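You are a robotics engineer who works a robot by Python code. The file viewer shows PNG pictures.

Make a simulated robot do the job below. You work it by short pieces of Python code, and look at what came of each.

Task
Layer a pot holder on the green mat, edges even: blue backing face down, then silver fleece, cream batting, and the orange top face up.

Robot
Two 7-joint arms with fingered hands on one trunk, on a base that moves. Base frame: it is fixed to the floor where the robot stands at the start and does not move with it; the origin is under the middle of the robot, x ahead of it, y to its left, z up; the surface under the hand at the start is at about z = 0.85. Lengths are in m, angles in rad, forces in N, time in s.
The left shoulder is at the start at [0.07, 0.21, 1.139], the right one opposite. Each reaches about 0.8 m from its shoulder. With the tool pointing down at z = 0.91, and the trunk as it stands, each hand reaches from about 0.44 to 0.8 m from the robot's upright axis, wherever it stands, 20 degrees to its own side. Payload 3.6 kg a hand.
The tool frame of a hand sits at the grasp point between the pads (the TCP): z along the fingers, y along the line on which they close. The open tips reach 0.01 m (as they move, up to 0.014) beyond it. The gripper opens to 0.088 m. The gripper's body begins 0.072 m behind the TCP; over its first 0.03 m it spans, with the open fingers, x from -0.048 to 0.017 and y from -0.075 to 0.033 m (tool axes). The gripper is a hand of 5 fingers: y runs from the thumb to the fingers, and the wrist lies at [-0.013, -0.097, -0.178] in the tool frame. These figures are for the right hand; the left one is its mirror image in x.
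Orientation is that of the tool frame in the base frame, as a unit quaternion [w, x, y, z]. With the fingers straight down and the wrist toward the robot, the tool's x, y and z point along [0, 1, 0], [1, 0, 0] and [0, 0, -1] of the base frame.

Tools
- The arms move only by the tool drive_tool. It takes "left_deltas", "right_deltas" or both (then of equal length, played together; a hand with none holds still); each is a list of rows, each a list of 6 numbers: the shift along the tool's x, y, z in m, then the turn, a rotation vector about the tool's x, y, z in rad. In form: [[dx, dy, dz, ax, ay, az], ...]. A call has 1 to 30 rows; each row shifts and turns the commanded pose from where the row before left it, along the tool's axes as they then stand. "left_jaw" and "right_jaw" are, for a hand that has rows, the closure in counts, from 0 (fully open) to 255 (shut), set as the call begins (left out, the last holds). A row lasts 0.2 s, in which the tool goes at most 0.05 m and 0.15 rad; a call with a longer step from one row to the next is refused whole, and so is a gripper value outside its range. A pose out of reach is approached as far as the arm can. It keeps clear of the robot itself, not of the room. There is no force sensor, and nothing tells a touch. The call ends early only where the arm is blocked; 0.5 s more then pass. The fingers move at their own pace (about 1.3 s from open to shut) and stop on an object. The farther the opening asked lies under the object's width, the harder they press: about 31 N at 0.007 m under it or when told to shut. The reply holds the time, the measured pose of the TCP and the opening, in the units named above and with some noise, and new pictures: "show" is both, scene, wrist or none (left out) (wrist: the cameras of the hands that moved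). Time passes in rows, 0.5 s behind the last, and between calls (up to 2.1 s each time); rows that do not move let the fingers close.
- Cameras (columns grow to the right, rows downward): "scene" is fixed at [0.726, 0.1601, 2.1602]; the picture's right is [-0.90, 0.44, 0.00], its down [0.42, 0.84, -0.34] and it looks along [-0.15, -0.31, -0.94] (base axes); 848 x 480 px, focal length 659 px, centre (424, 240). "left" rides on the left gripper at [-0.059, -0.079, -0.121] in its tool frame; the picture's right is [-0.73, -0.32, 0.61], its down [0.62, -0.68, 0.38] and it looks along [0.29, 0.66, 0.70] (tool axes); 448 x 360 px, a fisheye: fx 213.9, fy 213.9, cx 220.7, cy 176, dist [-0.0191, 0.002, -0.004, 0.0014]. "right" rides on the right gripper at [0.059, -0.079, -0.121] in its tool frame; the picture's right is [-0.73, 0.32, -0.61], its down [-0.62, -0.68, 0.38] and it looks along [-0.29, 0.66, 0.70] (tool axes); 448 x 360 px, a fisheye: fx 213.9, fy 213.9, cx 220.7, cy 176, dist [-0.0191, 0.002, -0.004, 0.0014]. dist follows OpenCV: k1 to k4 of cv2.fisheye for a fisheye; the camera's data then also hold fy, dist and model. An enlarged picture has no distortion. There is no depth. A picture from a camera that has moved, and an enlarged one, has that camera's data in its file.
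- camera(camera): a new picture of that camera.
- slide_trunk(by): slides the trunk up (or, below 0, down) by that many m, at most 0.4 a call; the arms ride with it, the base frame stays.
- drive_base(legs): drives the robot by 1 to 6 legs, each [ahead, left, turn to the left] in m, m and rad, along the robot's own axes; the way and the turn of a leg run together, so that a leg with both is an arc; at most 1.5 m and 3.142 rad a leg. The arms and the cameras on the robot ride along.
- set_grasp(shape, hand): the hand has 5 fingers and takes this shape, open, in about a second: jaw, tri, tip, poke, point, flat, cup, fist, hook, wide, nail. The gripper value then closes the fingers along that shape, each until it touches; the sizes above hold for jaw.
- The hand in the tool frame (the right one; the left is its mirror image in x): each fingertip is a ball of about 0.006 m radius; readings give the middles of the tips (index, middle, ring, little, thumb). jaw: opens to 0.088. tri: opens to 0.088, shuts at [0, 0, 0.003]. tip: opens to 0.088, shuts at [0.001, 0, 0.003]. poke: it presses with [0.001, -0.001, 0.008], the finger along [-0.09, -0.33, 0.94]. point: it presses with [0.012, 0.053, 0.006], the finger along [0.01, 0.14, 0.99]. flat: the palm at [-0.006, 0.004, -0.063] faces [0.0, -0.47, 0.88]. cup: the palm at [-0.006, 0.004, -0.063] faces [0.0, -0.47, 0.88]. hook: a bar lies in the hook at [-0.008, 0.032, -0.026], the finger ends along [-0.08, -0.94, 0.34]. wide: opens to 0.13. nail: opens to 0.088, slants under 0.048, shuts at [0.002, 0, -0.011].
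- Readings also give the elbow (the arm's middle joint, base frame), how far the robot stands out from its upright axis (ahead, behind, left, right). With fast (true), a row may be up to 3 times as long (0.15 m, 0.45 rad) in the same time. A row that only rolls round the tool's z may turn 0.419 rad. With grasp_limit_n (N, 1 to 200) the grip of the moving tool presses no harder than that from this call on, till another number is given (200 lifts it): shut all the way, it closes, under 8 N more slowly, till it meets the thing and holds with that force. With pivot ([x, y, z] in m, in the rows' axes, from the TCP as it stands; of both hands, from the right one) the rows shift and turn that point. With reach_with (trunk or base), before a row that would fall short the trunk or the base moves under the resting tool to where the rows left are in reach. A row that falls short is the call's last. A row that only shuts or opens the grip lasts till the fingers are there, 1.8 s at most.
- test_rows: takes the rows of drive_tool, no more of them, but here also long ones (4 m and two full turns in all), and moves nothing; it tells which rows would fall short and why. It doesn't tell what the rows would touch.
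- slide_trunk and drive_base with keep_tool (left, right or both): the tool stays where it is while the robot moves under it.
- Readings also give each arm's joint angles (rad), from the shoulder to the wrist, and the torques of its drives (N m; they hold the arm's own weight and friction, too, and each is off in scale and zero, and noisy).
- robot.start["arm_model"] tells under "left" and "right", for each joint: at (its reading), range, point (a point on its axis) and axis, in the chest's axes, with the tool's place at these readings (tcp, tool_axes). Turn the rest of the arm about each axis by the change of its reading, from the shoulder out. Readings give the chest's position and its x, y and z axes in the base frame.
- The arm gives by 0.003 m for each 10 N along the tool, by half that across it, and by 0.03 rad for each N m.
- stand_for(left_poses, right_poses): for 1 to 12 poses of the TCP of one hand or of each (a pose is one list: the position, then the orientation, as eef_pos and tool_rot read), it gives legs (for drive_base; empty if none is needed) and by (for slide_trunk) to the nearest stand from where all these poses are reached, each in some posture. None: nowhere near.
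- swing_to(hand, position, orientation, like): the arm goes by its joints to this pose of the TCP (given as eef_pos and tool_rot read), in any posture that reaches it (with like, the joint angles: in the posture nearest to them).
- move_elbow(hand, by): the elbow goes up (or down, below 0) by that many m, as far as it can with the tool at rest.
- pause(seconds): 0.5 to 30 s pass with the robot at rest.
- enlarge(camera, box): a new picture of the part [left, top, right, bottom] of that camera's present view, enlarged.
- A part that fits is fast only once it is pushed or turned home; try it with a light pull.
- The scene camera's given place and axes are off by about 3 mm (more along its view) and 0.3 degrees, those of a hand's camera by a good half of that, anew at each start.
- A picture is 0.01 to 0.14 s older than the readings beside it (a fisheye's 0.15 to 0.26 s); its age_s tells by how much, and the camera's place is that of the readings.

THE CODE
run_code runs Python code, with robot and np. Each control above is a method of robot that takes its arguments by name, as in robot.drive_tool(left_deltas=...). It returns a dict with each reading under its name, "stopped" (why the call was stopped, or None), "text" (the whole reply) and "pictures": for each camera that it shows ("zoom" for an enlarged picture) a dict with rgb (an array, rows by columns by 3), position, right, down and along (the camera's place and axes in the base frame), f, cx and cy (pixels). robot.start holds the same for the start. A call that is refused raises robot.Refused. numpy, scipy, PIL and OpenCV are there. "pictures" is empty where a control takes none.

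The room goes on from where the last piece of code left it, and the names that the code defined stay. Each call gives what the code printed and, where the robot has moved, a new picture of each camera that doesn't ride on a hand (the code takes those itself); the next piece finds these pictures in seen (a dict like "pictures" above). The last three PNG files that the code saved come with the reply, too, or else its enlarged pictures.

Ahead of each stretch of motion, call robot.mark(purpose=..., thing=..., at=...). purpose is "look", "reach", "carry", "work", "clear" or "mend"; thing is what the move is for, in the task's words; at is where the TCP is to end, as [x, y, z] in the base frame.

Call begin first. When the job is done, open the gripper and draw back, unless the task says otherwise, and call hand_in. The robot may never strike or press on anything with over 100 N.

Request:
begin()

```text
The code runs in /workdir/runs/start0.
clock: 0.0
left_eef_pos: [0.5678, -0.0392, 1.098]
left_tool_rot: [-0.001, 0.707, 0.707, 0.0]
left_opening: 0.0876
left_shape: jaw
left_fingertips: [[-0.005, 0.0491, 0.0023], [0.0093, 0.0497, 0.003], [0.0226, 0.0503, -0.0002], [0.036, 0.0481, -0.0159], [-0.0005, -0.0505, 0.0009]]
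left_joint angles: [1.969, 0.202, -1.658, 1.468, 1.34, -1.412, 1.295]
left_joint torques: [20.1, 2.44, 6.66, -2.96, -0.45, 0.3, 0.09]
left_elbow: [0.3552, 0.2448, 1.2573]
right_eef_pos: [0.3649, -0.4377, 1.177]
right_tool_rot: [-0.001, 0.707, 0.707, 0.0]
right_opening: 0.0877
right_shape: jaw
right_fingertips: [[0.0046, 0.0491, 0.002], [-0.0083, 0.0496, 0.0038], [-0.023, 0.0507, 0.0004], [-0.0357, 0.0478, -0.0164], [0.0005, -0.0495, 0.0003]]
right_joint angles: [0.88, 1.941, -0.321, 1.983, 1.878, -1.367, 0.278]
right_joint torques: [2.79, 9.42, 5.65, -1.53, -0.17, 0.29, 0.02]
right_elbow: [0.0124, -0.5002, 1.2268]
trunk travel left (down, up): [-0.675, 0.265]
robot x, y, heading: [-0.003, -0.0027, 0.002]
stands out: [0.633, 0.267, 0.304, 0.571]
chest position: [0.0014, -0.0015, 1.139]
chest axes: [[1.0, 0.0, -0.0021], [0.0, 1.0, 0.0016], [0.0021, -0.0016, 1.0]]
at 0 s; pictures: scene
```

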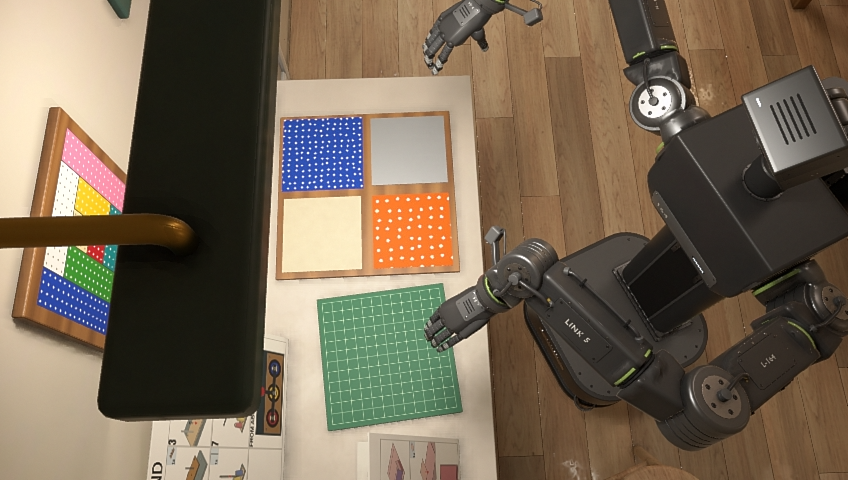

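```python
import numpy as np, json
print(robot.start.keys())
print(robot.start['arm_model'])
p=robot.start['pictures']['scene']
print({k:v for k,v in p.items() if k!='rgb'})
from PIL import Image
z1=robot.enlarge(camera='scene',box=[260,90,480,290])
z2=robot.enlarge(camera='scene',box=[290,270,490,480])
print(z1['text'])
print({k:v for k,v in z1['pictures']['zoom'].items() if k!='rgb'})
```

```text
dict_keys(['stopped', 'text', 'clock', 'left_eef_pos', 'left_tool_rot', 'left_opening', 'left_shape', 'left_fingertips', 'left_joint angles', 'left_joint torques', 'left_elbow', 'right_eef_pos', 'right_tool_rot', 'right_opening', 'right_shape', 'right_fingertips', 'right_joint angles', 'right_joint torques', 'right_elbow', 'trunk travel left (down, up)', 'robot x, y, heading', 'stands out', 'chest position', 'chest axes', 'pictures', 'arm_model'])
{'left': {'at': [1.96943, 0.20228, -1.65894, 1.46782, 1.34059, -1.41145, 1.29521], 'range': [[-1.15192, 2.96706], [-0.40143, 2.56563], [-2.56563, 2.56563], [0.03491, 2.51327], [-2.86234, 2.86234], [-1.41372, 1.41372], [-3.00197, 3.00197]], 'point': [[0.0676, 0.1442, 0.0001], [0.0676, 0.2121, -0.0001], [0.1506, 0.2307, 0.0351], [0.3506, 0.2455, 0.1171], [0.405, 0.1658, 0.1317], [0.4664, -0.0223, 0.1392], [0.4997, -0.0224, 0.0954]], 'axis': [[0.0, -1.0, 0.0016], [-0.3902, 0.0015, 0.9207], [-0.902, -0.2015, -0.3819], [0.3724, 0.0846, -0.9242], [-0.3102, 0.9499, -0.038], [-0.7667, -0.2736, -0.5808], [-0.6042, 0.0017, 0.7968]], 'slides': [False, False, False, False, False, False, False], 'tcp': [0.5639, -0.0353, -0.0383], 'tool_axes': [[-0.0002, 1.0, -0.0023], [1.0, 0.0002, 0.003], [0.003, -0.0023, -1.0]]}, 'right': {'at': [0.88, 1.94168, -0.32114, 1.98357, 1.87763, -1.36642, 0.27821], 'range': [[-1.15192, 2.96706], [-0.40143, 2.56563],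 [-2.56563, 2.56563], [0.03491, 2.51327], [-2.86234, 2.86234], [-1.41372, 1.41372], [-3.00197, 3.00197]], 'point': [[0.0676, -0.1405, 0.0005], [0.0676, -0.2084, 0.0006], [0.0418, -0.2942, 0.022], [0.0059, -0.4975, 0.0876], [0.0895, -0.4986, 0.1381], [0.2623, -0.4452, 0.2187], [0.2956, -0.4453, 0.1749]], 'axis': [[0.0, -1.0, 0.0016], [-0.6356, -0.0013, -0.772], [-0.2798, -0.9316, 0.2318], [-0.4821, 0.3452, 0.8052], [0.8727, 0.2697, 0.4069], [0.2187, -0.9612, 0.168], [0.6045, -0.0017, -0.7966]], 'slides': [False, False, False, False, False, False, False], 'tcp': [0.3598, -0.4329, 0.0412], 'tool_axes': [[0.0, 1.0, -0.0021], [1.0, 0.0, 0.0033], [0.0033, -0.0021, -1.0]]}}
{'position': array([0.726 , 0.1601, 2.1602]), 'right': array([-0.8966,  0.4429,  0.    ]), 'down': array([ 0.4164,  0.8429, -0.3407]), 'along': array([-0.1509, -0.3055, -0.9402]), 'f': 659.4, 'cx': 424.0, 'cy': 240.0, 'age_s': 0.109}
2.40 times; it has an f, cx and cy of its own
{'position': array([0.726 , 0.1601, 2.1602]), 'right': array([-0.8966,  0.4429,  0.    ]), 'down': array([ 0.4164,  0.8429, -0.3407]), 'along': array([-0.1509, -0.3055, -0.9402]), 'f': 1582.5, 'cx': 553.6, 'cy': 360.0, 'age_s': 0.109}
at 0 s; pictures: 002_zoom.png, 003_zoom.png
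```

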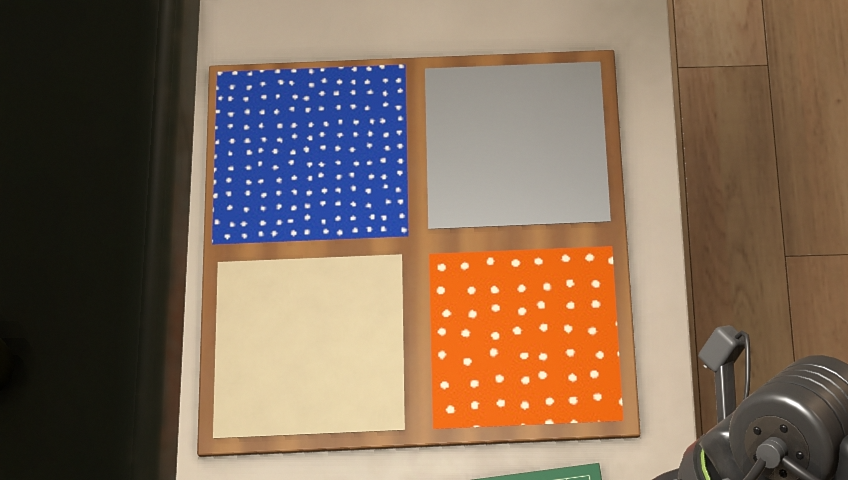

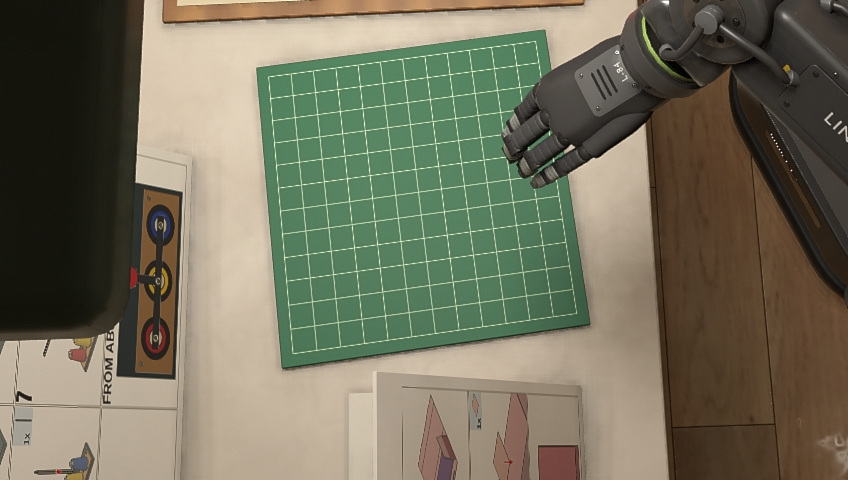

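```python
def zoom(cam,box,name=None):
    z=robot.enlarge(camera=cam,box=box)['pictures']['zoom']
    if name: Image.fromarray(z['rgb']).save(name)
    return z
zb=zoom('scene',[270,105,375,200],'a.png')
zo=zoom('scene',[360,185,470,285],'b.png')
zc=zoom('scene',[270,185,375,285],'c.png')
zs=zoom('scene',[360,105,470,200])
print(zb['f'],zb['rgb'].shape)
```

```text
3331.7 (480, 848, 3)
at 0 s; pictures: a.png, b.png, c.png
```

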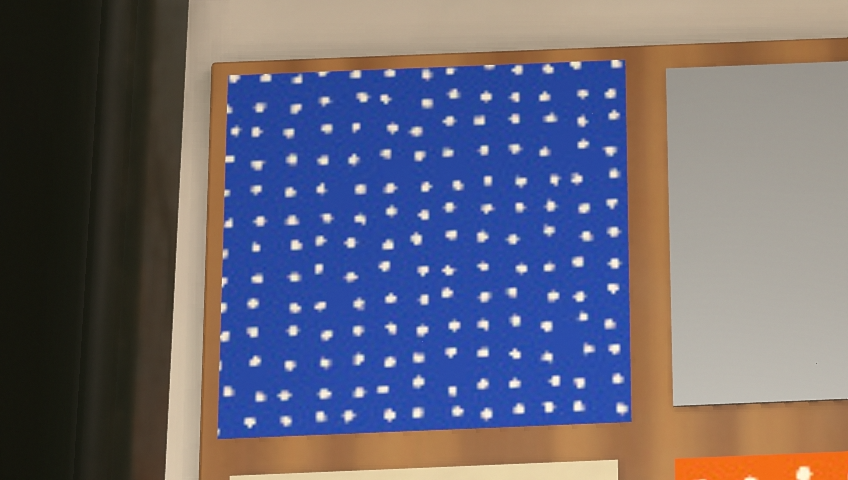

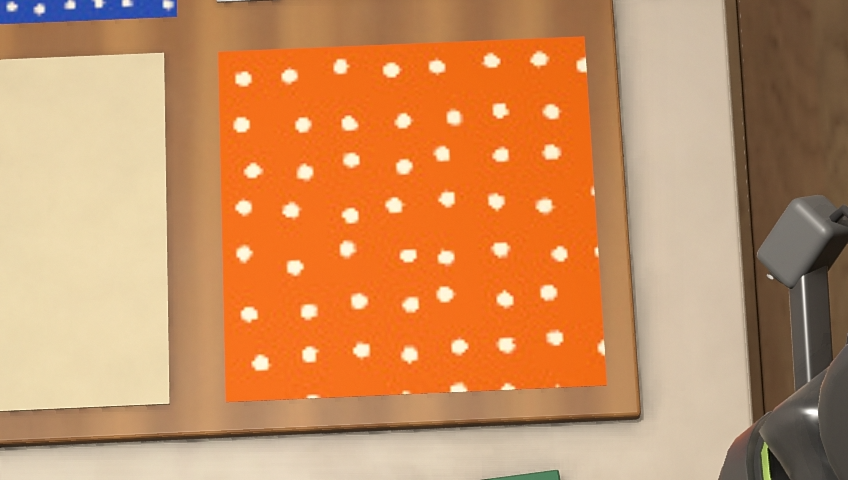

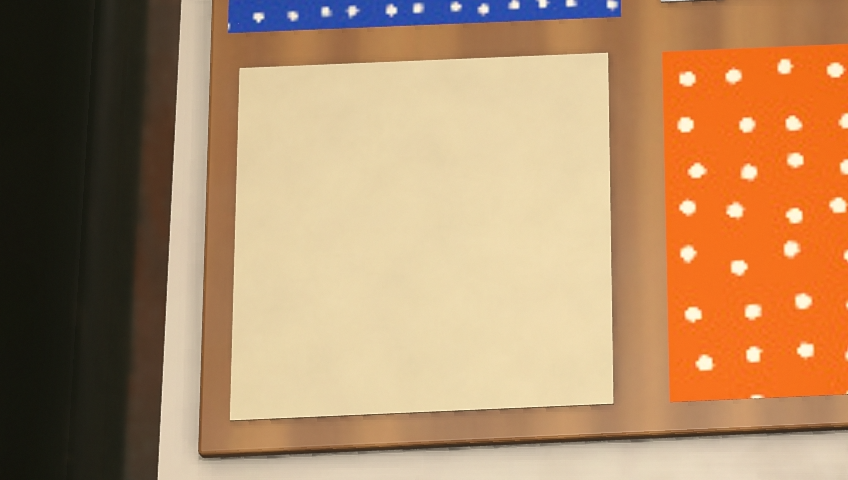

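```python
def ray(p,u,v):
    d=np.array(p['along'])+np.array(p['right'])*(u-p['cx'])/p['f']+np.array(p['down'])*(v-p['cy'])/p['f']
    return d/np.linalg.norm(d)
def px2w(p,u,v,z):
    d=ray(p,u,v); o=np.array(p['position']); return o+d*(z-o[2])/d[2]
def w2px(p,X):
    d=np.array(X)-p['position']; zz=d@p['along']
    return np.array([p['cx']+p['f']*(d@p['right'])/zz,p['cy']+p['f']*(d@p['down'])/zz])
np.set_printoptions(precision=4,suppress=True)
Z1=z1['pictures']['zoom'];Z2=z2['pictures']['zoom']
def rep(name,p,pts,z):
    W=np.array([px2w(p,u,v,z) for u,v in pts]);print(name);print(W[:,:2].round(4).tolist())
    e=np.roll(W,-1,0)-W
    print('  len',np.linalg.norm(e,axis=1),'ang',np.degrees(np.arctan2(e[:,1],e[:,0])),'c',W.mean(0));return W
Wb=rep('blue',zb,[(229,75),(625,60),(631,421),(218,438)],0.858)
Wo=rep('orange',zo,[(219,52),(584,37),(607,385),(226,401)],0.858)
Wc=rep('cream',zc,[(240,68),(608,53),(613,404),(230,420)],0.858)
Ws=rep('silver',Z1,[(425,69),(600,62),(610,221),(428,228)],0.858)
Wt=rep('tray',Z1,[(210,66),(613,50),(640,435),(198,454)],0.858)
Wm=rep('mat',Z2,[(257,68),(545,30),(590,324),(282,368)],0.852)
rep('table',p,[(277,80),(471,75),(497,478),(285,478)],0.85)
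for c in ['left','right']:
    r=robot.camera(camera=c); Image.fromarray(r['pictures'][c]['rgb']).resize((896,720)).save(c+'.png')
    print({k:v for k,v in r['pictures'][c].items() if k!='rgb'})
```

```text
blue
[[0.6722, -0.6602], [0.511, -0.5891], [0.5817, -0.4275], [0.7431, -0.4984]]
  len [0.1762 0.1764 0.1763 0.1767] ang [ 156.1894   66.3703  -23.7047 -113.6688] c [ 0.627  -0.5438  0.858 ]
orange
[[0.572, -0.403], [0.4219, -0.337], [0.4875, -0.1865], [0.638, -0.2528]]
  len [0.164  0.1642 0.1644 0.1641] ang [ 156.2797   66.456   -23.7675 -113.7061] c [ 0.5299 -0.2948  0.858 ]
cream
[[0.7451, -0.4798], [0.5943, -0.4135], [0.6606, -0.2624], [0.8112, -0.3288]]
  len [0.1647 0.1649 0.1646 0.1648] ang [ 156.2591   66.3276  -23.7808 -113.6477] c [ 0.7028 -0.3711  0.858 ]
silver
[[0.4966, -0.5766], [0.3461, -0.5106], [0.4121, -0.3603], [0.5625, -0.4268]]
  len [0.1643 0.1642 0.1645 0.1637] ang [ 156.3247   66.2933  -23.8701 -113.756 ] c [ 0.4543 -0.4686  0.858 ]
tray
[[0.6761, -0.6689], [0.3292, -0.5167], [0.4807, -0.1686], [0.8281, -0.3212]]
  len [0.3788 0.3797 0.3794 0.3795] ang [ 156.3127   66.4854  -23.7169 -113.6068] c [ 0.5786 -0.4188  0.858 ]
mat
[[0.7697, -0.2454], [0.5229, -0.1629], [0.6053, 0.0838], [0.8524, 0.0016]]
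  len [0.2602 0.2601 0.2605 0.2605] ang [ 161.5071   71.5416  -18.4057 -108.5312] c [ 0.6876 -0.0807  0.852 ]
table
[[0.6465, -0.77], [0.2371, -0.5829], [0.6029, 0.219], [0.9582, 0.0435]]
  len [0.4501 0.8814 0.3962 0.8712] ang [ 155.4371   65.479   -26.2883 -110.9654] c [ 0.6112 -0.2726  0.85  ]
{'position': array([ 0.489 , -0.0985,  1.2194]), 'right': array([-0.3232, -0.7254, -0.6077]), 'down': array([-0.6825,  0.6235, -0.3813]), 'along': array([ 0.6555,  0.2915, -0.6967]), 'f': 213.9, 'cx': 220.7, 'cy': 176.0, 'fy': 213.9, 'dist': array([-0.0191,  0.002 , -0.004 ,  0.0014]), 'model': 'fisheye', 'age_s': 0.2}
{'position': array([ 0.2863, -0.3774,  1.2973]), 'right': array([ 0.3228, -0.7266,  0.6066]), 'down': array([-0.6823, -0.6228, -0.3829]), 'along': array([ 0.656 , -0.2903, -0.6968]), 'f': 213.9, 'cx': 220.7, 'cy': 176.0, 'fy': 213.9, 'dist': array([-0.0191,  0.002 , -0.004 ,  0.0014]), 'model': 'fisheye', 'age_s': 0.197}
at 0 s; pictures: left.png, right.png
```

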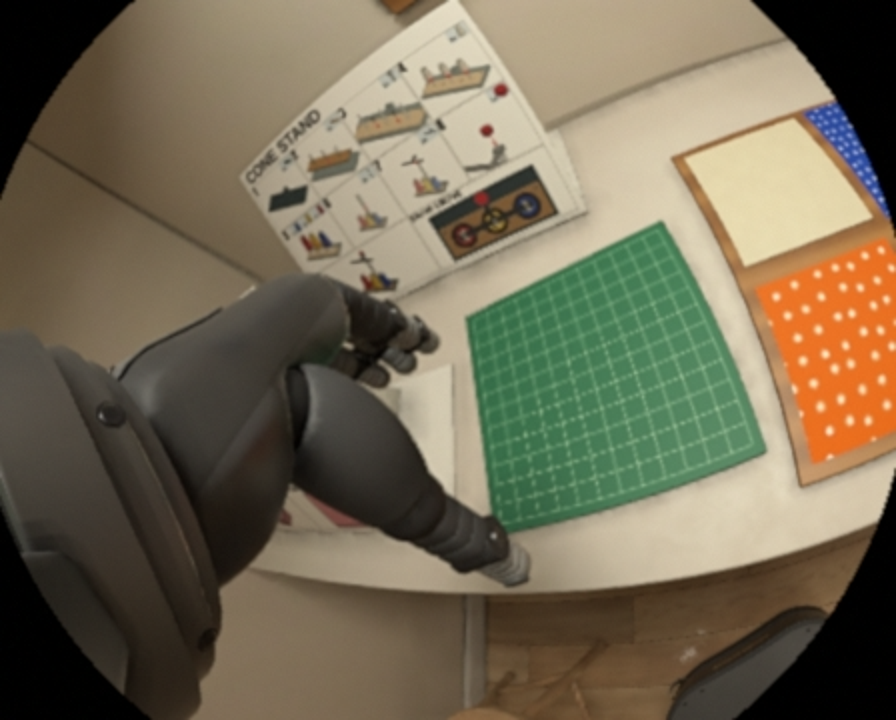

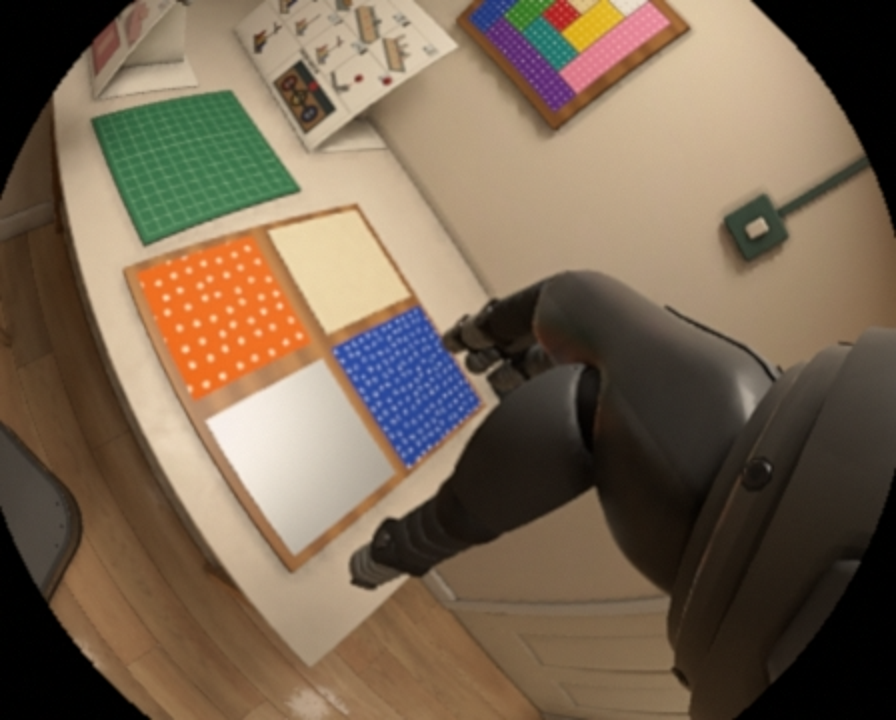

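```python
zr1=zoom('right',[50,90,260,300],'a.png')
zl1=zoom('left',[220,90,410,280],'b.png')
zr2=zoom('right',[30,25,170,150],'c.png')
for z in (zr1,zl1,zr2): print({k:v for k,v in z.items() if k!='rgb'}, z['rgb'].shape)
```

```text
{'position': array([ 0.2863, -0.3774,  1.2973]), 'right': array([ 0.3228, -0.7266,  0.6066]), 'down': array([-0.6823, -0.6228, -0.3829]), 'along': array([ 0.656 , -0.2903, -0.6968]), 'f': 297.7, 'cx': 382.5, 'cy': 171.5, 'age_s': 0.197} (448, 448, 3)
{'position': array([ 0.489 , -0.0985,  1.2194]), 'right': array([-0.3232, -0.7254, -0.6077]), 'down': array([-0.6825,  0.6235, -0.3813]), 'along': array([ 0.6555,  0.2915, -0.6967]), 'f': 305.1, 'cx': 1.0, 'cy': 197.5, 'age_s': 0.2} (448, 448, 3)
{'position': array([ 0.2863, -0.3774,  1.2973]), 'right': array([ 0.3228, -0.7266,  0.6066]), 'down': array([-0.6823, -0.6228, -0.3829]), 'along': array([ 0.656 , -0.2903, -0.6968]), 'f': 221.8, 'cx': 475.5, 'cy': 475.5, 'age_s': 0.197} (448, 448, 3)
at 0 s; pictures: a.png, b.png, c.png
```

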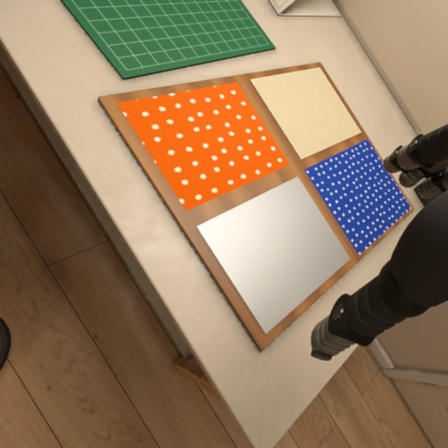

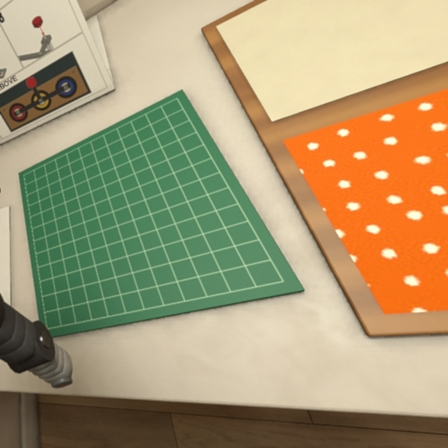

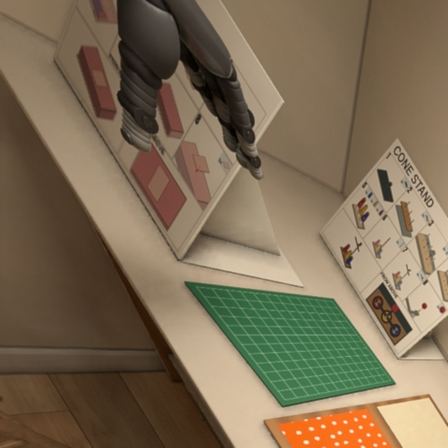

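```python
import cv2
from scipy import ndimage, optimize
from scipy.spatial.transform import Rotation as Rot
def fit_edge(img,a,b,w=4,n=40,t0=0.08,t1=0.92):
    a=np.array(a,float);b=np.array(b,float);d=b-a;L=np.linalg.norm(d);d/=L;nn=np.array([-d[1],d[0]])
    im=ndimage.gaussian_filter(img.astype(float),(0.7,0.7,0))
    s=np.arange(-w,w+.01,0.25);P=[]
    for t in np.linspace(t0,t1,n):
        c=a+d*L*t; q=c[None]+s[:,None]*nn[None]
        if q[:,0].min()<1 or q[:,1].min()<1 or q[:,0].max()>img.shape[1]-2 or q[:,1].max()>img.shape[0]-2: continue
        v=np.stack([ndimage.map_coordinates(im[...,k],[q[:,1],q[:,0]],order=1) for k in range(3)],1)
        g=np.linalg.norm(np.gradient(v,axis=0),axis=1); g=ndimage.gaussian_filter1d(g,2); i=g.argmax()
        P.append(c+s[i]*nn)
    P=np.array(P);keep=np.ones(len(P),bool)
    for _ in range(5):
        m=P[keep].mean(0);u=np.linalg.svd(P[keep]-m)[2][0];r=(P-m)@np.array([-u[1],u[0]])
        keep=np.abs(r)<max(0.35,2*np.median(np.abs(r)))
    return m,u
def fit_quad(img,pts,w=4):
    E=[fit_edge(img,pts[i],pts[(i+1)%4],w) for i in range(4)];C=[]
    for i in range(4):
        (m1,u1),(m2,u2)=E[i-1],E[i];t=np.linalg.solve(np.c_[u1,-u2],m2-m1);C.append(m1+t[0]*u1)
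    return np.array(C)
def tri(obs):
    A=np.zeros((3,3));b=np.zeros(3);R=[]
    for p_,uv in obs:
        d=ray(p_,*uv);M=np.eye(3)-np.outer(d,d);A+=M;b+=M@p_['position'];R.append((M,p_['position']))
    X=np.linalg.solve(A,b);return X,[np.linalg.norm(M@(X-o)) for M,o in R]
Q={}
for nm,W,zz in [('blue',Wb,zb),('orange',Wo,zo),('cream',Wc,zc),('silver',Ws,zs),('tray',Wt,Z1),('mat',Wm,Z2)]:
    q=fit_quad(zz['rgb'],[w2px(zz,X) for X in W],3);Q[nm]=(zz,q)
R1={'blue':[(413,210),(356,254),(303,169),(367,139)],'orange':[(288,166),(187,209),(118,101),(239,82)],'cream':[(362,131),(297,161),(250,78),(320,68)],'silver':[(349,259),(266,333),(197,226),(298,177)]}
for nm in R1:
    q=fit_quad(zr1['rgb'],R1[nm],3)
    for i in range(4):
        print(nm,i,q[i].round(1),*tri([(Q[nm][0],Q[nm][1][i]),(zr1,q[i])]))
q=fit_quad(zl1['rgb'],[(182,91),(304,290),(44,337),(19,174)],3)
for i in range(4): print('matL',i,q[i].round(1),*tri([(Z2,Q['mat'][1][i]),(zl1,q[i])]))
q2=fit_quad(zr2['rgb'],[(396,384),(282,405),(185,282),(333,298)],3)
for i in range(4): print('matR',i,q2[i].round(1),*tri([(Z2,Q['mat'][1][i]),(zr2,q2[i])]), *tri([(zl1,q[i]),(zr2,q2[i])]))
```

```text
blue 0 [409.9 207.8] [ 0.6728 -0.6575  0.8576] [np.float64(0.0027181079902016793), np.float64(0.002718107990201467)]
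blue 1 [359.2 253.9] [ 0.5118 -0.5852  0.8638] [np.float64(0.0008618167238908447), np.float64(0.0008618167238908634)]
blue 2 [303.8 169.3] [ 0.5817 -0.4259  0.8596] [np.float64(0.0007144759328301523), np.float64(0.0007144759328300312)]
blue 3 [368.7 137.6] [ 0.7436 -0.4955  0.8637] [np.float64(5.0572225096099586e-05), np.float64(5.0572225096343525e-05)]
orange 0 [289.2 164.3] [ 0.5721 -0.402   0.8593] [np.float64(0.0010888048327112642), np.float64(0.0010888048327111189)]
orange 1 [185.8 210.3] [ 0.4217 -0.3364  0.8596] [np.float64(0.0005876896689993979), np.float64(0.0005876896689993187)]
orange 2 [116.2 102.6] [ 0.4872 -0.1859  0.8585] [np.float64(0.0008806584468333842), np.float64(0.0008806584468334108)]
orange 3 [236.3  81.6] [ 0.6378 -0.2513  0.859 ] [np.float64(0.0011273234094737543), np.float64(0.0011273234094738064)]
cream 0 [361.1 132. ] [ 0.745  -0.4772  0.8608] [np.float64(0.0014798618238703583), np.float64(0.001479861823870488)]
cream 1 [300.8 159. ] [ 0.5942 -0.4117  0.8607] [np.float64(0.0010951619303790738), np.float64(0.0010951619303791959)]
cream 2 [249.4  78.8] [ 0.6598 -0.2608  0.8605] [np.float64(0.001311961661680994), np.float64(0.0013119616616808774)]
cream 3 [319.5  66.7] [ 0.8106 -0.3263  0.8611] [np.float64(0.0014977056821574236), np.float64(0.0014977056821575338)]
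silver 0 [350.2 258.3] [ 0.4971 -0.5745  0.8613] [np.float64(0.0010035901385810524), np.float64(0.0010035901385812235)]
silver 1 [265.4 333.7] [ 0.3464 -0.5089  0.8615] [np.float64(0.000555421200335599), np.float64(0.0005554212003354848)]
silver 2 [195.9 225.9] [ 0.412  -0.3584  0.8609] [np.float64(0.0006672545380194174), np.float64(0.000667254538019421)]
silver 3 [297.3 175.7] [ 0.5627 -0.4238  0.8613] [np.float64(0.0010281894585054102), np.float64(0.001028189458505063)]
matL 0 [181.8  88.6] [ 0.7707 -0.2443  0.8531] [np.float64(0.0020977057358547166), np.float64(0.0020977057358547175)]
matL 1 [305.8 291.5] [ 0.5215 -0.163   0.8488] [np.float64(0.0017265732315628294), np.float64(0.0017265732315628105)]
matL 2 [ 41.  340.3] [0.6036 0.087  0.8536] [np.float64(0.0025347325874302), np.float64(0.0025347325874302286)]
matL 3 [ 18.  172.6] [0.853  0.0049 0.853 ] [np.float64(0.0016391153245400856), np.float64(0.001639115324540065)]
matR 0 [396.4 384. ] [ 0.77   -0.2454  0.8538] [np.float64(0.0009231789654255638), np.float64(0.0009231789654256406)] [ 0.7733 -0.2435  0.8498] [np.float64(0.00026137838411372416), np.float64(0.00026137838411367716)]
matR 1 [281.7 407.3] [ 0.5216 -0.1631  0.852 ] [np.float64(0.0012388830197242679), np.float64(0.0012388830197242293)] [ 0.5211 -0.1613  0.8504] [np.float64(0.0003838240095302276), np.float64(0.0003838240095303144)]
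matR 2 [181.8 280.4] [0.604  0.0867 0.8534] [np.float64(0.0020014607206699964), np.float64(0.0020014607206701486)] [0.602  0.0882 0.8535] [np.float64(0.0005338494464235564), np.float64(0.0005338494464236371)]
matR 3 [333.2 298.1] [0.8526 0.0047 0.8543] [np.float64(0.0014703543650769852), np.float64(0.0014703543650768096)] [0.8518 0.0061 0.8537] [np.float64(0.00024713408556071236), np.float64(0.0002471340855604871)]
at 0 s; pictures: none, as the robot has not moved
```

```python
za=zoom('right',[130,230,170,290],'a.png')
zb_=zoom('scene',[340,170,420,215],'b.png')
zc_=zoom('right',[50,110,100,160],'c.png')
```

```text
at 0 s; pictures: a.png, b.png, c.png
```

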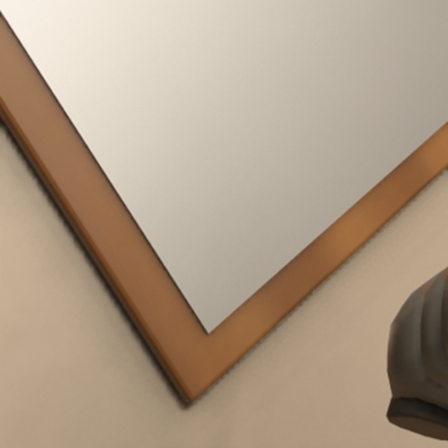

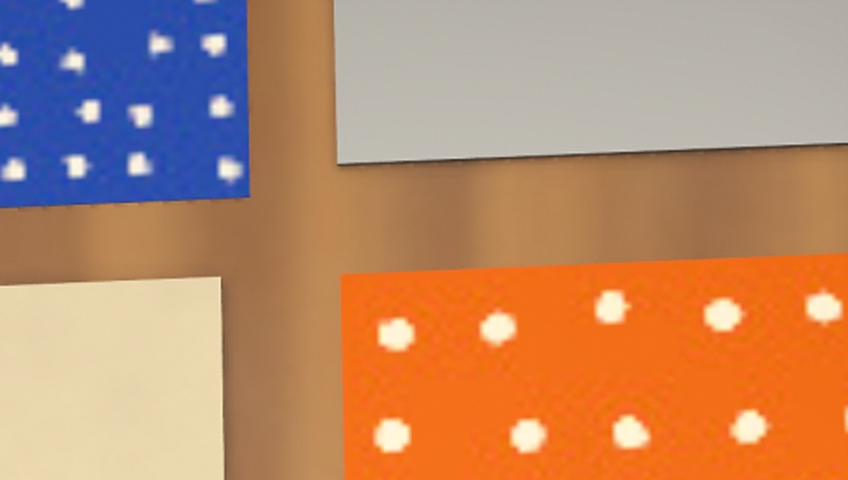

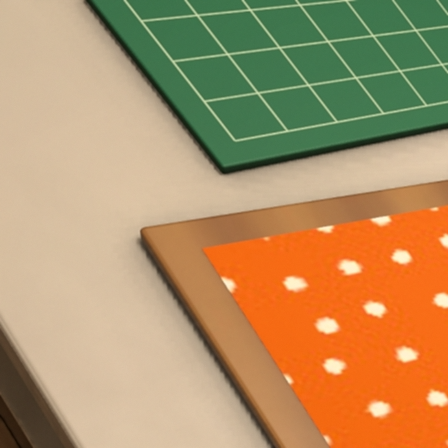

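```python
th=np.radians(-23.72)
U=np.array([np.cos(th),np.sin(th),0]);V=np.array([-np.sin(th),np.cos(th),0]);Zv=np.array([0,0,1.])
T=np.c_[U,V,Zv]
def uv(X): return np.array(X)@T
def xy(q): return T@np.array(q,float)
print('card top right corner',[ (uv(a),b) for a,b in [tri([(Z2,(373,372)),(zr2,(284,101))])]])
print('card front bottom',uv(px2w(Z2,582,386,0.852)),uv(px2w(zr2,180,262,0.852)))
print('card rear foot',uv(px2w(Z2,349,393,0.852)),uv(px2w(zr2,303,286,0.852)))
print('cone card bottom right',uv(px2w(Z2,192,156,0.852)),uv(px2w(zr2,400,358,0.852)), 'bottom left',uv(px2w(zr2,320,235,0.852)))
for nm in Q:
    zz={'blue':.8585,'orange':.8585,'cream':.860,'silver':.860,'tray':.857,'mat':.853}[nm]
    print(nm,np.array([uv(px2w(Q[nm][0],*q,zz)) for q in Q[nm][1]])[:,:2].round(4).tolist())
for z_ in (0.15,0.25,0.35): print('base',z_,[px2w(p,*q,z_).round(3) for q in [(524,315),(580,403),(640,235),(560,258)]])
print('table',uv(px2w(p,471,75,.85)),uv(px2w(p,497,478,.85)))
za=zoom('right',[100,0,448,200],'a.png')
zb_=zoom('scene',[480,200,740,420],'b.png')
zc_=zoom('left',[0,0,448,360],'c.png')
```

```text
card top right corner [(array([0.6822, 0.3689, 1.1149]), [np.float64(0.0008953452611807346), np.float64(0.0008953452611806562)])]
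card front bottom [0.5303 0.37   0.852 ] [0.5293 0.367  0.852 ]
card rear foot [0.7241 0.3669 0.852 ] [0.7208 0.3709 0.852 ]
cone card bottom right [0.8594 0.1619 0.852 ] [0.8688 0.1688 0.852 ] bottom left [0.8618 0.5818 0.852 ]
blue [[0.8815, -0.3337], [0.7049, -0.3339], [0.7045, -0.157], [0.8812, -0.1569]]
orange [[0.6864, -0.139], [0.5219, -0.1391], [0.5216, 0.0254], [0.686, 0.0257]]
cream [[0.8752, -0.1389], [0.7104, -0.139], [0.7101, 0.0257], [0.8748, 0.0259]]
silver [[0.6868, -0.3278], [0.5222, -0.3279], [0.5219, -0.1631], [0.6865, -0.163]]
tray [[0.8898, -0.342], [0.5082, -0.3421], [0.5075, 0.0413], [0.8889, 0.0415]]
mat [[0.8046, 0.0843], [0.5443, 0.0604], [0.5201, 0.3219], [0.7802, 0.3465]]
base 0.15 [array([ 0.234, -0.132,  0.15 ]), array([0.216, 0.175, 0.15 ]), array([-0.234, -0.198,  0.15 ]), array([ 0.039, -0.245,  0.15 ])]
base 0.25 [array([ 0.259, -0.118,  0.25 ]), array([0.241, 0.174, 0.25 ]), array([-0.186, -0.18 ,  0.25 ]), array([ 0.073, -0.224,  0.25 ])]
base 0.35 [array([ 0.283, -0.103,  0.35 ]), array([0.266, 0.174, 0.35 ]), array([-0.138, -0.162,  0.35 ]), array([ 0.107, -0.204,  0.35 ])]
table [ 0.4516 -0.4383  0.85  ] [0.4639 0.443  0.85  ]
at 0 s; pictures: a.png, b.png, c.png
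```

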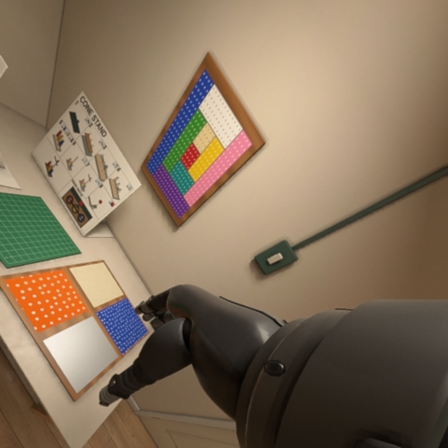

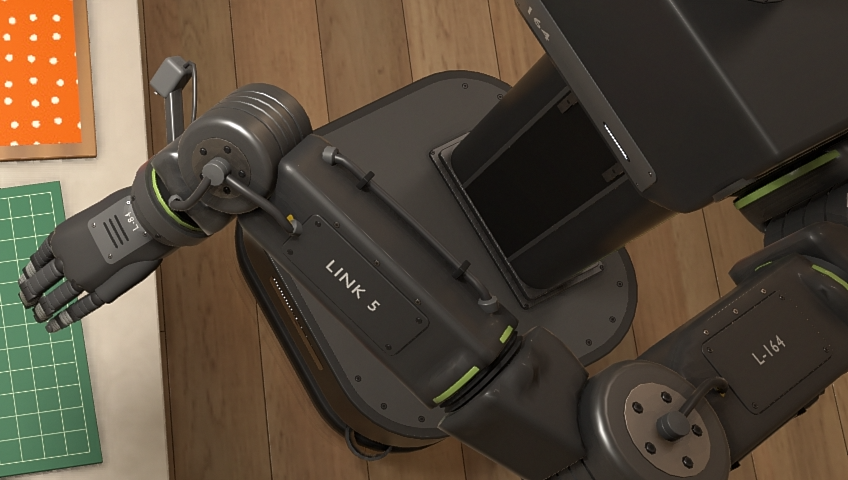

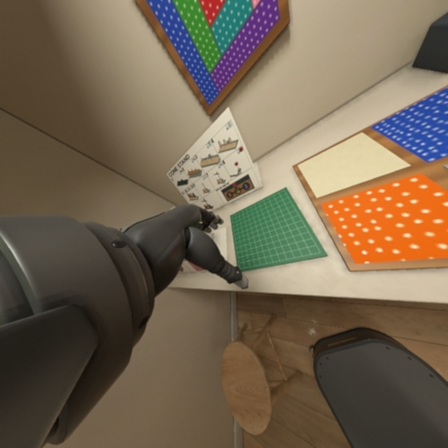

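```python
AM=robot.start['arm_model']
def rotm(ax,a):
    ax=np.array(ax,float);ax/=np.linalg.norm(ax);K=np.array([[0,-ax[2],ax[1]],[ax[2],0,-ax[0]],[-ax[1],ax[0],0]])
    return np.eye(3)+np.sin(a)*K+(1-np.cos(a))*K@K
def fk(h,q,full=False):
    m=AM[h];R=np.eye(3);t=np.zeros(3);P=[];A=[]
    for i in range(7):
        pt=np.array(m['point'][i]);ax=np.array(m['axis'][i]);P.append(R@pt+t);A.append(R@ax)
        Ri=rotm(ax,q[i]-m['at'][i]);t=t+R@(pt-Ri@pt);R=R@Ri
    X=R@np.array(m['tcp'])+t;RR=R@np.array(m['tool_axes']).T
    return (X,RR,np.array(P),np.array(A)) if full else (X,RR)
LIM=np.array(AM['left']['range'])
def ik(h,X,R,q0,marg=0.08,it=60):
    q=np.array(q0,float);mid=LIM.mean(1);half=(LIM[:,1]-LIM[:,0])/2
    for k in range(it):
        x,r,P,A=fk(h,q,True)
        e=np.r_[X-x,0.25*Rot.from_matrix(R@r.T).as_rotvec()]
        J=np.r_[np.cross(A,x-P).T,0.25*A.T]
        free=np.ones(7,bool)
        for _ in range(3):
            Jf=J*free;Jp=Jf.T@np.linalg.inv(Jf@Jf.T+1e-4*np.eye(6));g=-0.1*((q-mid)/half)**3*free*(k<it-15)
            dq=Jp@e+(np.eye(7)-Jp@Jf)@g
            bad=((q+dq>LIM[:,1]-marg)&(q>=LIM[:,1]-marg-1e-6))|((q+dq<LIM[:,0]+marg)&(q<=LIM[:,0]+marg+1e-6))
            if not (bad&free).any():break
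            free&=~bad
        dq*=min(1,0.3/max(1e-9,abs(dq).max()))
        q=np.clip(q+dq,LIM[:,0]+marg,LIM[:,1]-marg)
    x,r=fk(h,q);return q,np.linalg.norm(X-x)+0.25*Rot.from_matrix(R@r.T).magnitude()
# tool orientation in the table frame (u,v,z)
R0t=np.array([[0,1,0],[1,0,0],[0,0,-1.]]).T
def ori(h,roll=0,pitch=0,yaw=0):
    s=1 if h=='right' else -1
    # roll: body leans outward; pitch: fingers point away from robot; yaw about z
    return rotm([0,0,1],np.radians(yaw))@rotm([0,1,0],-np.radians(pitch))@rotm([1,0,0],s*np.radians(roll))@R0t
print(ori('right',20,0), ori('right',0,30))
def chk(h,pos,R,base,q0):
    bu,bv,bh,bz=base;Rb=rotm([0,0,1],np.radians(bh));X=Rb.T@(np.array(pos)-[bu,bv,bz]);q,e=ik(h,X,Rb.T@R,q0)
    P=fk(h,q,True)[2]@Rb.T+[bu,bv,bz]
    return q,e,P
qs={'left':np.array(AM['left']['at']),'right':np.array(AM['right']['at'])}
qn={'left':np.array([1.6,0.7,-1.2,1.3,1.3,-1.0,0.8]),'right':np.array([1.6,0.7,-1.2,1.3,1.3,-1.0,0.8])}
poses=[('blue',.725,-.245,.865,0),('blue up',.725,-.245,1.06,0),('silver',.542,-.245,.865,0),('silver up',.56,-.245,1.05,10),('cream',.73,-.057,.865,0),('orange',.542,-.057,.865,0),('matflip up',.57,.185,1.04,0),('matflip',.74,.185,.865,-10),('mat up',.72,.185,1.03,10),('mat',.595,.185,.865,30)]
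for base in [(0.08,0,0,1.139),(0.12,-0.02,0,1.2),(0.12,-0.02,0,1.28)]:
    print(base)
    for nm,u_,v_,z_,pt in poses:
        s=nm.ljust(11)
        for h,dv,ro in (('left',.065,10),('right',-.065,20)):
            q,e,P=chk(h,(u_,v_+dv,z_),ori(h,ro,pt),base,qn[h]);s+=f' | {e*1000:4.0f} {q.round(2)} el{P[3].round(2)}'
        print(s)
print('stool',[uv(px2w(p,655,467,z_)) for z_ in (.45,.6)])
```

```text
[[ 0.      1.      0.    ]
 [ 0.9397  0.      0.342 ]
 [ 0.342   0.     -0.9397]] [[ 0.     0.866  0.5  ]
 [ 1.     0.     0.   ]
 [ 0.     0.5   -0.866]]
(0.08, 0, 0, 1.139)
blue        |   16 [ 1.35 -0.32 -1.57  0.59  0.89 -0.94  1.18] el[0.42 0.09 1.08] |    0 [ 1.05  0.89 -1.07  1.22  1.39 -0.83  0.32] el[ 0.34 -0.43  1.05]
blue up     |   15 [ 1.76 -0.32 -1.57  0.6   1.27 -1.16  1.06] el[0.42 0.09 1.19] |    0 [ 1.53  0.93 -1.22  1.26  1.54 -1.15  0.42] el[ 0.35 -0.44  1.14]
silver      |    0 [ 1.46 -0.11 -1.79  1.54  0.79 -1.33  1.89] el[0.45 0.15 1.1 ] |    0 [ 0.8   1.48 -1.14  2.04  1.18 -0.59  0.81] el[ 0.2  -0.51  1.11]
silver up   |    0 [ 2.02 -0.11 -1.78  1.61  1.16 -1.3   1.9 ] el[0.42 0.15 1.27] |    0 [ 1.2   1.56 -1.02  2.13  1.45 -0.87  0.73] el[ 0.18 -0.51  1.14]
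cream       |    0 [ 1.28  0.28 -1.43  1.23  0.8  -1.05  1.14] el[0.44 0.27 1.06] |    0 [ 1.15  0.62 -1.26  1.38  0.99 -0.88  0.92] el[ 0.39 -0.36  1.04]
orange      |    0 [ 1.4   0.52 -1.74  2.08  0.64 -1.33  1.78] el[0.42 0.34 1.09] |    0 [ 0.96  1.   -1.29  2.22  0.64 -1.06  1.43] el[ 0.31 -0.45  1.04]
matflip up  |    0 [ 1.59  1.25 -1.34  2.12  1.3  -1.25  0.96] el[0.27 0.49 1.15] |    0 [ 1.87  0.21 -1.68  1.79  1.15 -1.2   1.85] el[ 0.44 -0.24  1.23]
matflip     |    0 [ 1.26  0.67 -1.29  1.1   1.26 -1.04  0.49] el[0.4  0.38 1.07] |    0 [ 1.3  -0.2  -1.27  0.53  1.03 -0.96  0.89] el[ 0.43 -0.12  1.07]
mat up      |    0 [ 1.47  0.94 -1.29  1.61  1.12 -1.03  0.77] el[0.35 0.44 1.13] |    0 [ 1.56  0.09 -1.44  1.26  0.85 -1.1   1.39] el[ 0.46 -0.21  1.14]
mat         |    0 [ 0.5   1.23 -0.98  2.15 -0.13 -0.71  1.57] el[0.22 0.49 1.04] |    0 [ 0.55  0.1  -1.1   1.78 -0.41 -1.15  1.3 ] el[ 0.32 -0.21  0.88]
(0.12, -0.02, 0, 1.2)
blue        |    0 [ 1.14 -0.23 -1.4   0.8   0.54 -1.03  1.26] el[0.46 0.1  1.08] |    0 [ 0.89  0.95 -1.1   1.38  1.27 -0.68  0.47] el[ 0.35 -0.46  1.09]
blue up     |    0 [ 1.64 -0.15 -1.57  1.02  1.08 -1.22  1.31] el[0.49 0.12 1.22] |    0 [ 1.35  1.07 -1.2   1.55  1.44 -1.03  0.58] el[ 0.36 -0.48  1.17]
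silver      |    0 [ 1.38 -0.09 -1.93  1.65  0.66 -1.33  2.07] el[0.48 0.14 1.13] |    0 [ 0.61  1.47 -1.18  2.11  0.77 -0.47  1.13] el[ 0.23 -0.53  1.16]
silver up   |    0 [ 1.97 -0.1  -1.87  1.83  1.03 -1.33  2.14] el[0.47 0.13 1.31] |    0 [ 1.02  1.68 -1.08  2.32  1.2  -0.66  0.94] el[ 0.19 -0.54  1.22]
cream       |    0 [ 1.1   0.38 -1.39  1.4   0.63 -1.05  1.22] el[0.45 0.28 1.07] |    0 [ 0.99  0.62 -1.25  1.49  0.78 -0.84  1.07] el[ 0.41 -0.39  1.06]
orange      |    0 [ 1.25  0.58 -1.82  2.15  0.42 -1.33  1.87] el[0.44 0.34 1.11] |    0 [ 0.68  0.94 -1.24  2.24  0.37 -1.08  1.49] el[ 0.32 -0.46  1.05]
matflip up  |    0 [ 1.26  1.42 -1.19  2.28  1.17 -1.12  0.98] el[0.26 0.49 1.19] |    0 [ 1.75  0.13 -1.73  1.89  0.97 -1.26  2.04] el[ 0.49 -0.24  1.25]
matflip     |    0 [ 1.1   0.79 -1.26  1.25  1.19 -0.94  0.54] el[0.4  0.39 1.1 ] |    0 [ 1.16 -0.16 -1.33  0.72  0.87 -0.92  1.08] el[ 0.46 -0.15  1.09]
mat up      |    0 [ 1.26  1.09 -1.23  1.79  1.01 -0.94  0.84] el[0.35 0.45 1.16] |    0 [ 1.42  0.09 -1.46  1.41  0.65 -1.15  1.54] el[ 0.49 -0.23  1.16]
mat         |    0 [ 0.24  1.26 -0.94  2.1  -0.5  -0.65  1.85] el[0.23 0.48 1.09] |    0 [ 0.34  0.03 -1.09  1.69 -0.64 -1.03  1.35] el[ 0.3  -0.21  0.92]
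(0.12, -0.02, 0, 1.28)
blue        |   10 [ 1.06 -0.32 -1.57  0.52  0.59 -0.77  1.29] el[0.43 0.07 1.14] |    0 [ 0.77  0.81 -1.06  1.17  1.31 -0.56  0.29] el[ 0.36 -0.43  1.13]
blue up     |    0 [ 1.44 -0.15 -1.53  1.01  0.86 -1.18  1.33] el[0.48 0.12 1.24] |    0 [ 1.14  1.05 -1.15  1.54  1.35 -0.88  0.56] el[ 0.35 -0.48  1.22]
silver      |    0 [ 0.96 -0.05 -1.73  1.47  0.29 -1.33  1.82] el[0.43 0.15 1.1 ] |    0 [ 0.44  1.31 -1.16  1.91  0.54 -0.37  1.22] el[ 0.24 -0.52  1.19]
silver up   |    0 [ 1.79 -0.15 -1.98  1.8   0.84 -1.33  2.23] el[0.48 0.12 1.33] |    0 [ 0.81  1.62 -1.16  2.27  0.82 -0.49  1.16] el[ 0.2  -0.54  1.28]
cream       |    0 [ 0.91  0.29 -1.29  1.2   0.47 -0.91  1.14] el[0.43 0.25 1.1 ] |    0 [ 0.84  0.52 -1.2   1.29  0.69 -0.69  0.98] el[ 0.4  -0.36  1.1 ]
orange      |    0 [ 0.59  0.55 -1.31  1.97  0.11 -1.29  1.44] el[0.35 0.33 1.05] |    0 [ 0.45  0.84 -1.16  2.04  0.2  -0.92  1.43] el[ 0.3  -0.44  1.08]
matflip up  |    0 [ 1.    1.4  -1.2   2.25  0.92 -0.96  1.06] el[0.26 0.49 1.25] |    0 [ 1.43  0.14 -1.68  1.86  0.68 -1.33  1.97] el[ 0.49 -0.24  1.23]
matflip     |    0 [ 0.94  0.67 -1.19  1.05  1.14 -0.81  0.42] el[0.4  0.36 1.14] |    8 [ 1.11 -0.32 -1.56  0.31  1.14 -0.64  0.92] el[ 0.44 -0.1   1.16]
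mat up      |    0 [ 1.04  1.05 -1.19  1.74  0.84 -0.81  0.88] el[0.34 0.45 1.2 ] |    0 [ 1.17  0.06 -1.37  1.34  0.42 -1.1   1.47] el[ 0.47 -0.22  1.17]
mat         |    0 [ 0.03  1.02 -0.77  1.85 -0.75 -0.5   1.89] el[0.21 0.44 1.1 ] |    0 [ 0.28  0.01 -1.1   1.44 -0.84 -0.84  1.58] el[ 0.29 -0.21  0.99]
stool [array([0.0331, 0.4364, 0.45  ]), array([0.0828, 0.4366, 0.6   ])]
at 0 s; pictures: none, as the robot has not moved
```

```python
HP={'left':dict(roll=6,yaw=-5,s=1),'right':dict(roll=13,yaw=5,s=-1)}
def pair(h,u_,v_,z_,half,pitch=0,yaw=0,hp=None):
    hp=(hp or HP)[h]
    Ry=rotm([0,0,1],np.radians(yaw));Rp=rotm([0,1,0],-np.radians(pitch))
    R=Ry@Rp@ori(h,hp['roll'],0,hp['yaw'])
    return np.array([u_,v_,z_])+Ry@np.array([0,hp['s']*half,0]),R
poses=[('blue',.728,-.2455,.868,.076,0,0),('blue up',.70,-.2,1.06,.076,0,0),('silver',.545,-.2455,.868,.071,0,0),('silver up',.58,-.2,1.05,.071,10,0),('orange',.545,-.057,.868,.071,0,0),('orange up',.58,-.0,1.05,.071,10,0),('matflip up',.57,.185,1.04,.076,-5,5),('matflip',.725,.198,.868,.076,-15,5),('mat up',.72,.2,1.03,.071,10,5),('mat',.6,.188,.868,.071,15,5)]
def score(base,verbose=False,marg=0.12):
    tot=0
    for nm,u_,v_,z_,hf,pt,yw in poses:
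        s=nm.ljust(11)
        for h in ('left','right'):
            X,R=pair(h,u_,v_,z_,hf,pt,yw);bu,bv,bh,bz=base;Rb=rotm([0,0,1],np.radians(bh))
            q,e=ik(h,Rb.T@(X-[bu,bv,bz]),Rb.T@R,qn[h],marg,40);tot+=e+0.02*max(0,0.6-q[3])
            P=fk(h,q,True)[2]@Rb.T+[bu,bv,bz]
            s+=f' | {e*1000:4.0f} {q.round(2)} el{P[3].round(2)} w{P[5].round(2)}'
        if verbose:print(s)
    return tot
import itertools,time
t0=time.time();res=[]
for b in itertools.product([0.10,0.13,0.16],[-0.06,-0.03,0.0],[-4,0,4],[1.17,1.22,1.27]):
    res.append((score(b),b))
    if time.time()-t0>100:break
res.sort();print(len(res),res[:8]);score(res[0][1],True)
```

```text
81 [(np.float64(1.1031261790811492e-12), (0.13, 0.0, 0, 1.17)), (np.float64(0.001436111394034668), (0.13, 0.0, 0, 1.22)), (np.float64(0.0016923595899129684), (0.13, -0.03, 0, 1.17)), (np.float64(0.008539739029878517), (0.13, 0.0, -4, 1.17)), (np.float64(0.009120324479114997), (0.13, -0.03, 4, 1.17)), (np.float64(0.012514782540639474), (0.13, -0.03, 0, 1.22)), (np.float64(0.012519134488232114), (0.13, -0.03, 4, 1.22)), (np.float64(0.015747218112850125), (0.1, -0.03, 4, 1.17))]
blue        |    0 [ 1.25 -0.23 -1.51  0.85  0.7  -1.08  1.2 ] el[0.48 0.11 1.08] w[ 0.63 -0.13  1.04] |    0 [ 1.03  1.03 -1.2   1.43  1.33 -0.75  0.35] el[ 0.36 -0.46  1.09] w[ 0.64 -0.38  1.04]
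blue up     |    0 [ 1.81  0.01 -1.68  1.31  1.23 -1.24  1.35] el[0.5  0.19 1.24] w[ 0.61 -0.08  1.24] |    0 [ 1.49  1.12 -1.28  1.72  1.42 -1.13  0.6 ] el[ 0.36 -0.47  1.17] w[ 0.61 -0.34  1.23]
silver      |    0 [ 1.55 -0.17 -1.96  1.65  0.84 -1.29  2.02] el[0.49 0.13 1.15] w[ 0.45 -0.13  1.04] |    0 [ 0.83  1.57 -1.31  2.16  0.96 -0.54  0.86] el[ 0.22 -0.52  1.16] w[ 0.45 -0.38  1.04]
silver up   |    0 [ 2.05  0.   -1.86  1.88  1.11 -1.29  1.96] el[0.47 0.19 1.31] w[ 0.46 -0.09  1.21] |    0 [ 1.27  1.55 -1.14  2.32  1.22 -0.92  0.87] el[ 0.23 -0.51  1.17] w[ 0.46 -0.33  1.2 ]
orange      |    0 [ 1.55  0.46 -2.02  2.19  0.6  -1.29  1.96] el[0.48 0.32 1.15] w[0.45 0.05 1.04] |    0 [ 0.94  1.04 -1.4   2.34  0.5  -1.12  1.42] el[ 0.35 -0.46  1.07] w[ 0.45 -0.19  1.04]
orange up   |    0 [ 1.97  0.73 -1.84  2.36  0.94 -1.29  1.72] el[0.43 0.4  1.26] w[0.46 0.11 1.21] |    0 [ 1.72  0.86 -1.61  2.39  0.88 -1.29  1.62] el[ 0.42 -0.42  1.2 ] w[ 0.46 -0.13  1.2 ]
matflip up  |    0 [ 1.66  1.37 -1.47  2.29  1.31 -1.29  1.  ] el[0.29 0.51 1.18] w[0.48 0.29 1.22] |    0 [ 1.86  0.22 -1.7   1.88  1.25 -1.19  1.69] el[ 0.49 -0.25  1.25] w[0.51 0.04 1.22]
matflip     |    0 [ 1.23  0.87 -1.39  1.4   1.26 -1.07  0.61] el[0.41 0.43 1.1 ] w[0.67 0.31 1.06] |    0 [ 1.29 -0.1  -1.44  0.8   1.14 -1.06  0.86] el[ 0.49 -0.15  1.09] w[0.69 0.06 1.06]
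mat up      |    0 [ 1.4   1.12 -1.31  1.88  1.   -1.06  0.88] el[0.36 0.48 1.15] w[0.59 0.3  1.19] |    0 [ 1.55  0.11 -1.51  1.41  0.84 -1.12  1.33] el[ 0.51 -0.21  1.17] w[0.61 0.06 1.18]
mat         |    0 [ 0.77  1.31 -1.29  2.25  0.18 -0.88  1.44] el[0.28 0.5  1.1 ] w[0.45 0.29 1.01] |    0 [ 1.1   0.22 -1.63  1.83  0.18 -1.29  1.65] el[ 0.47 -0.25  1.03] w[0.48 0.05 1.01]
at 0 s; pictures: none, as the robot has not moved
```

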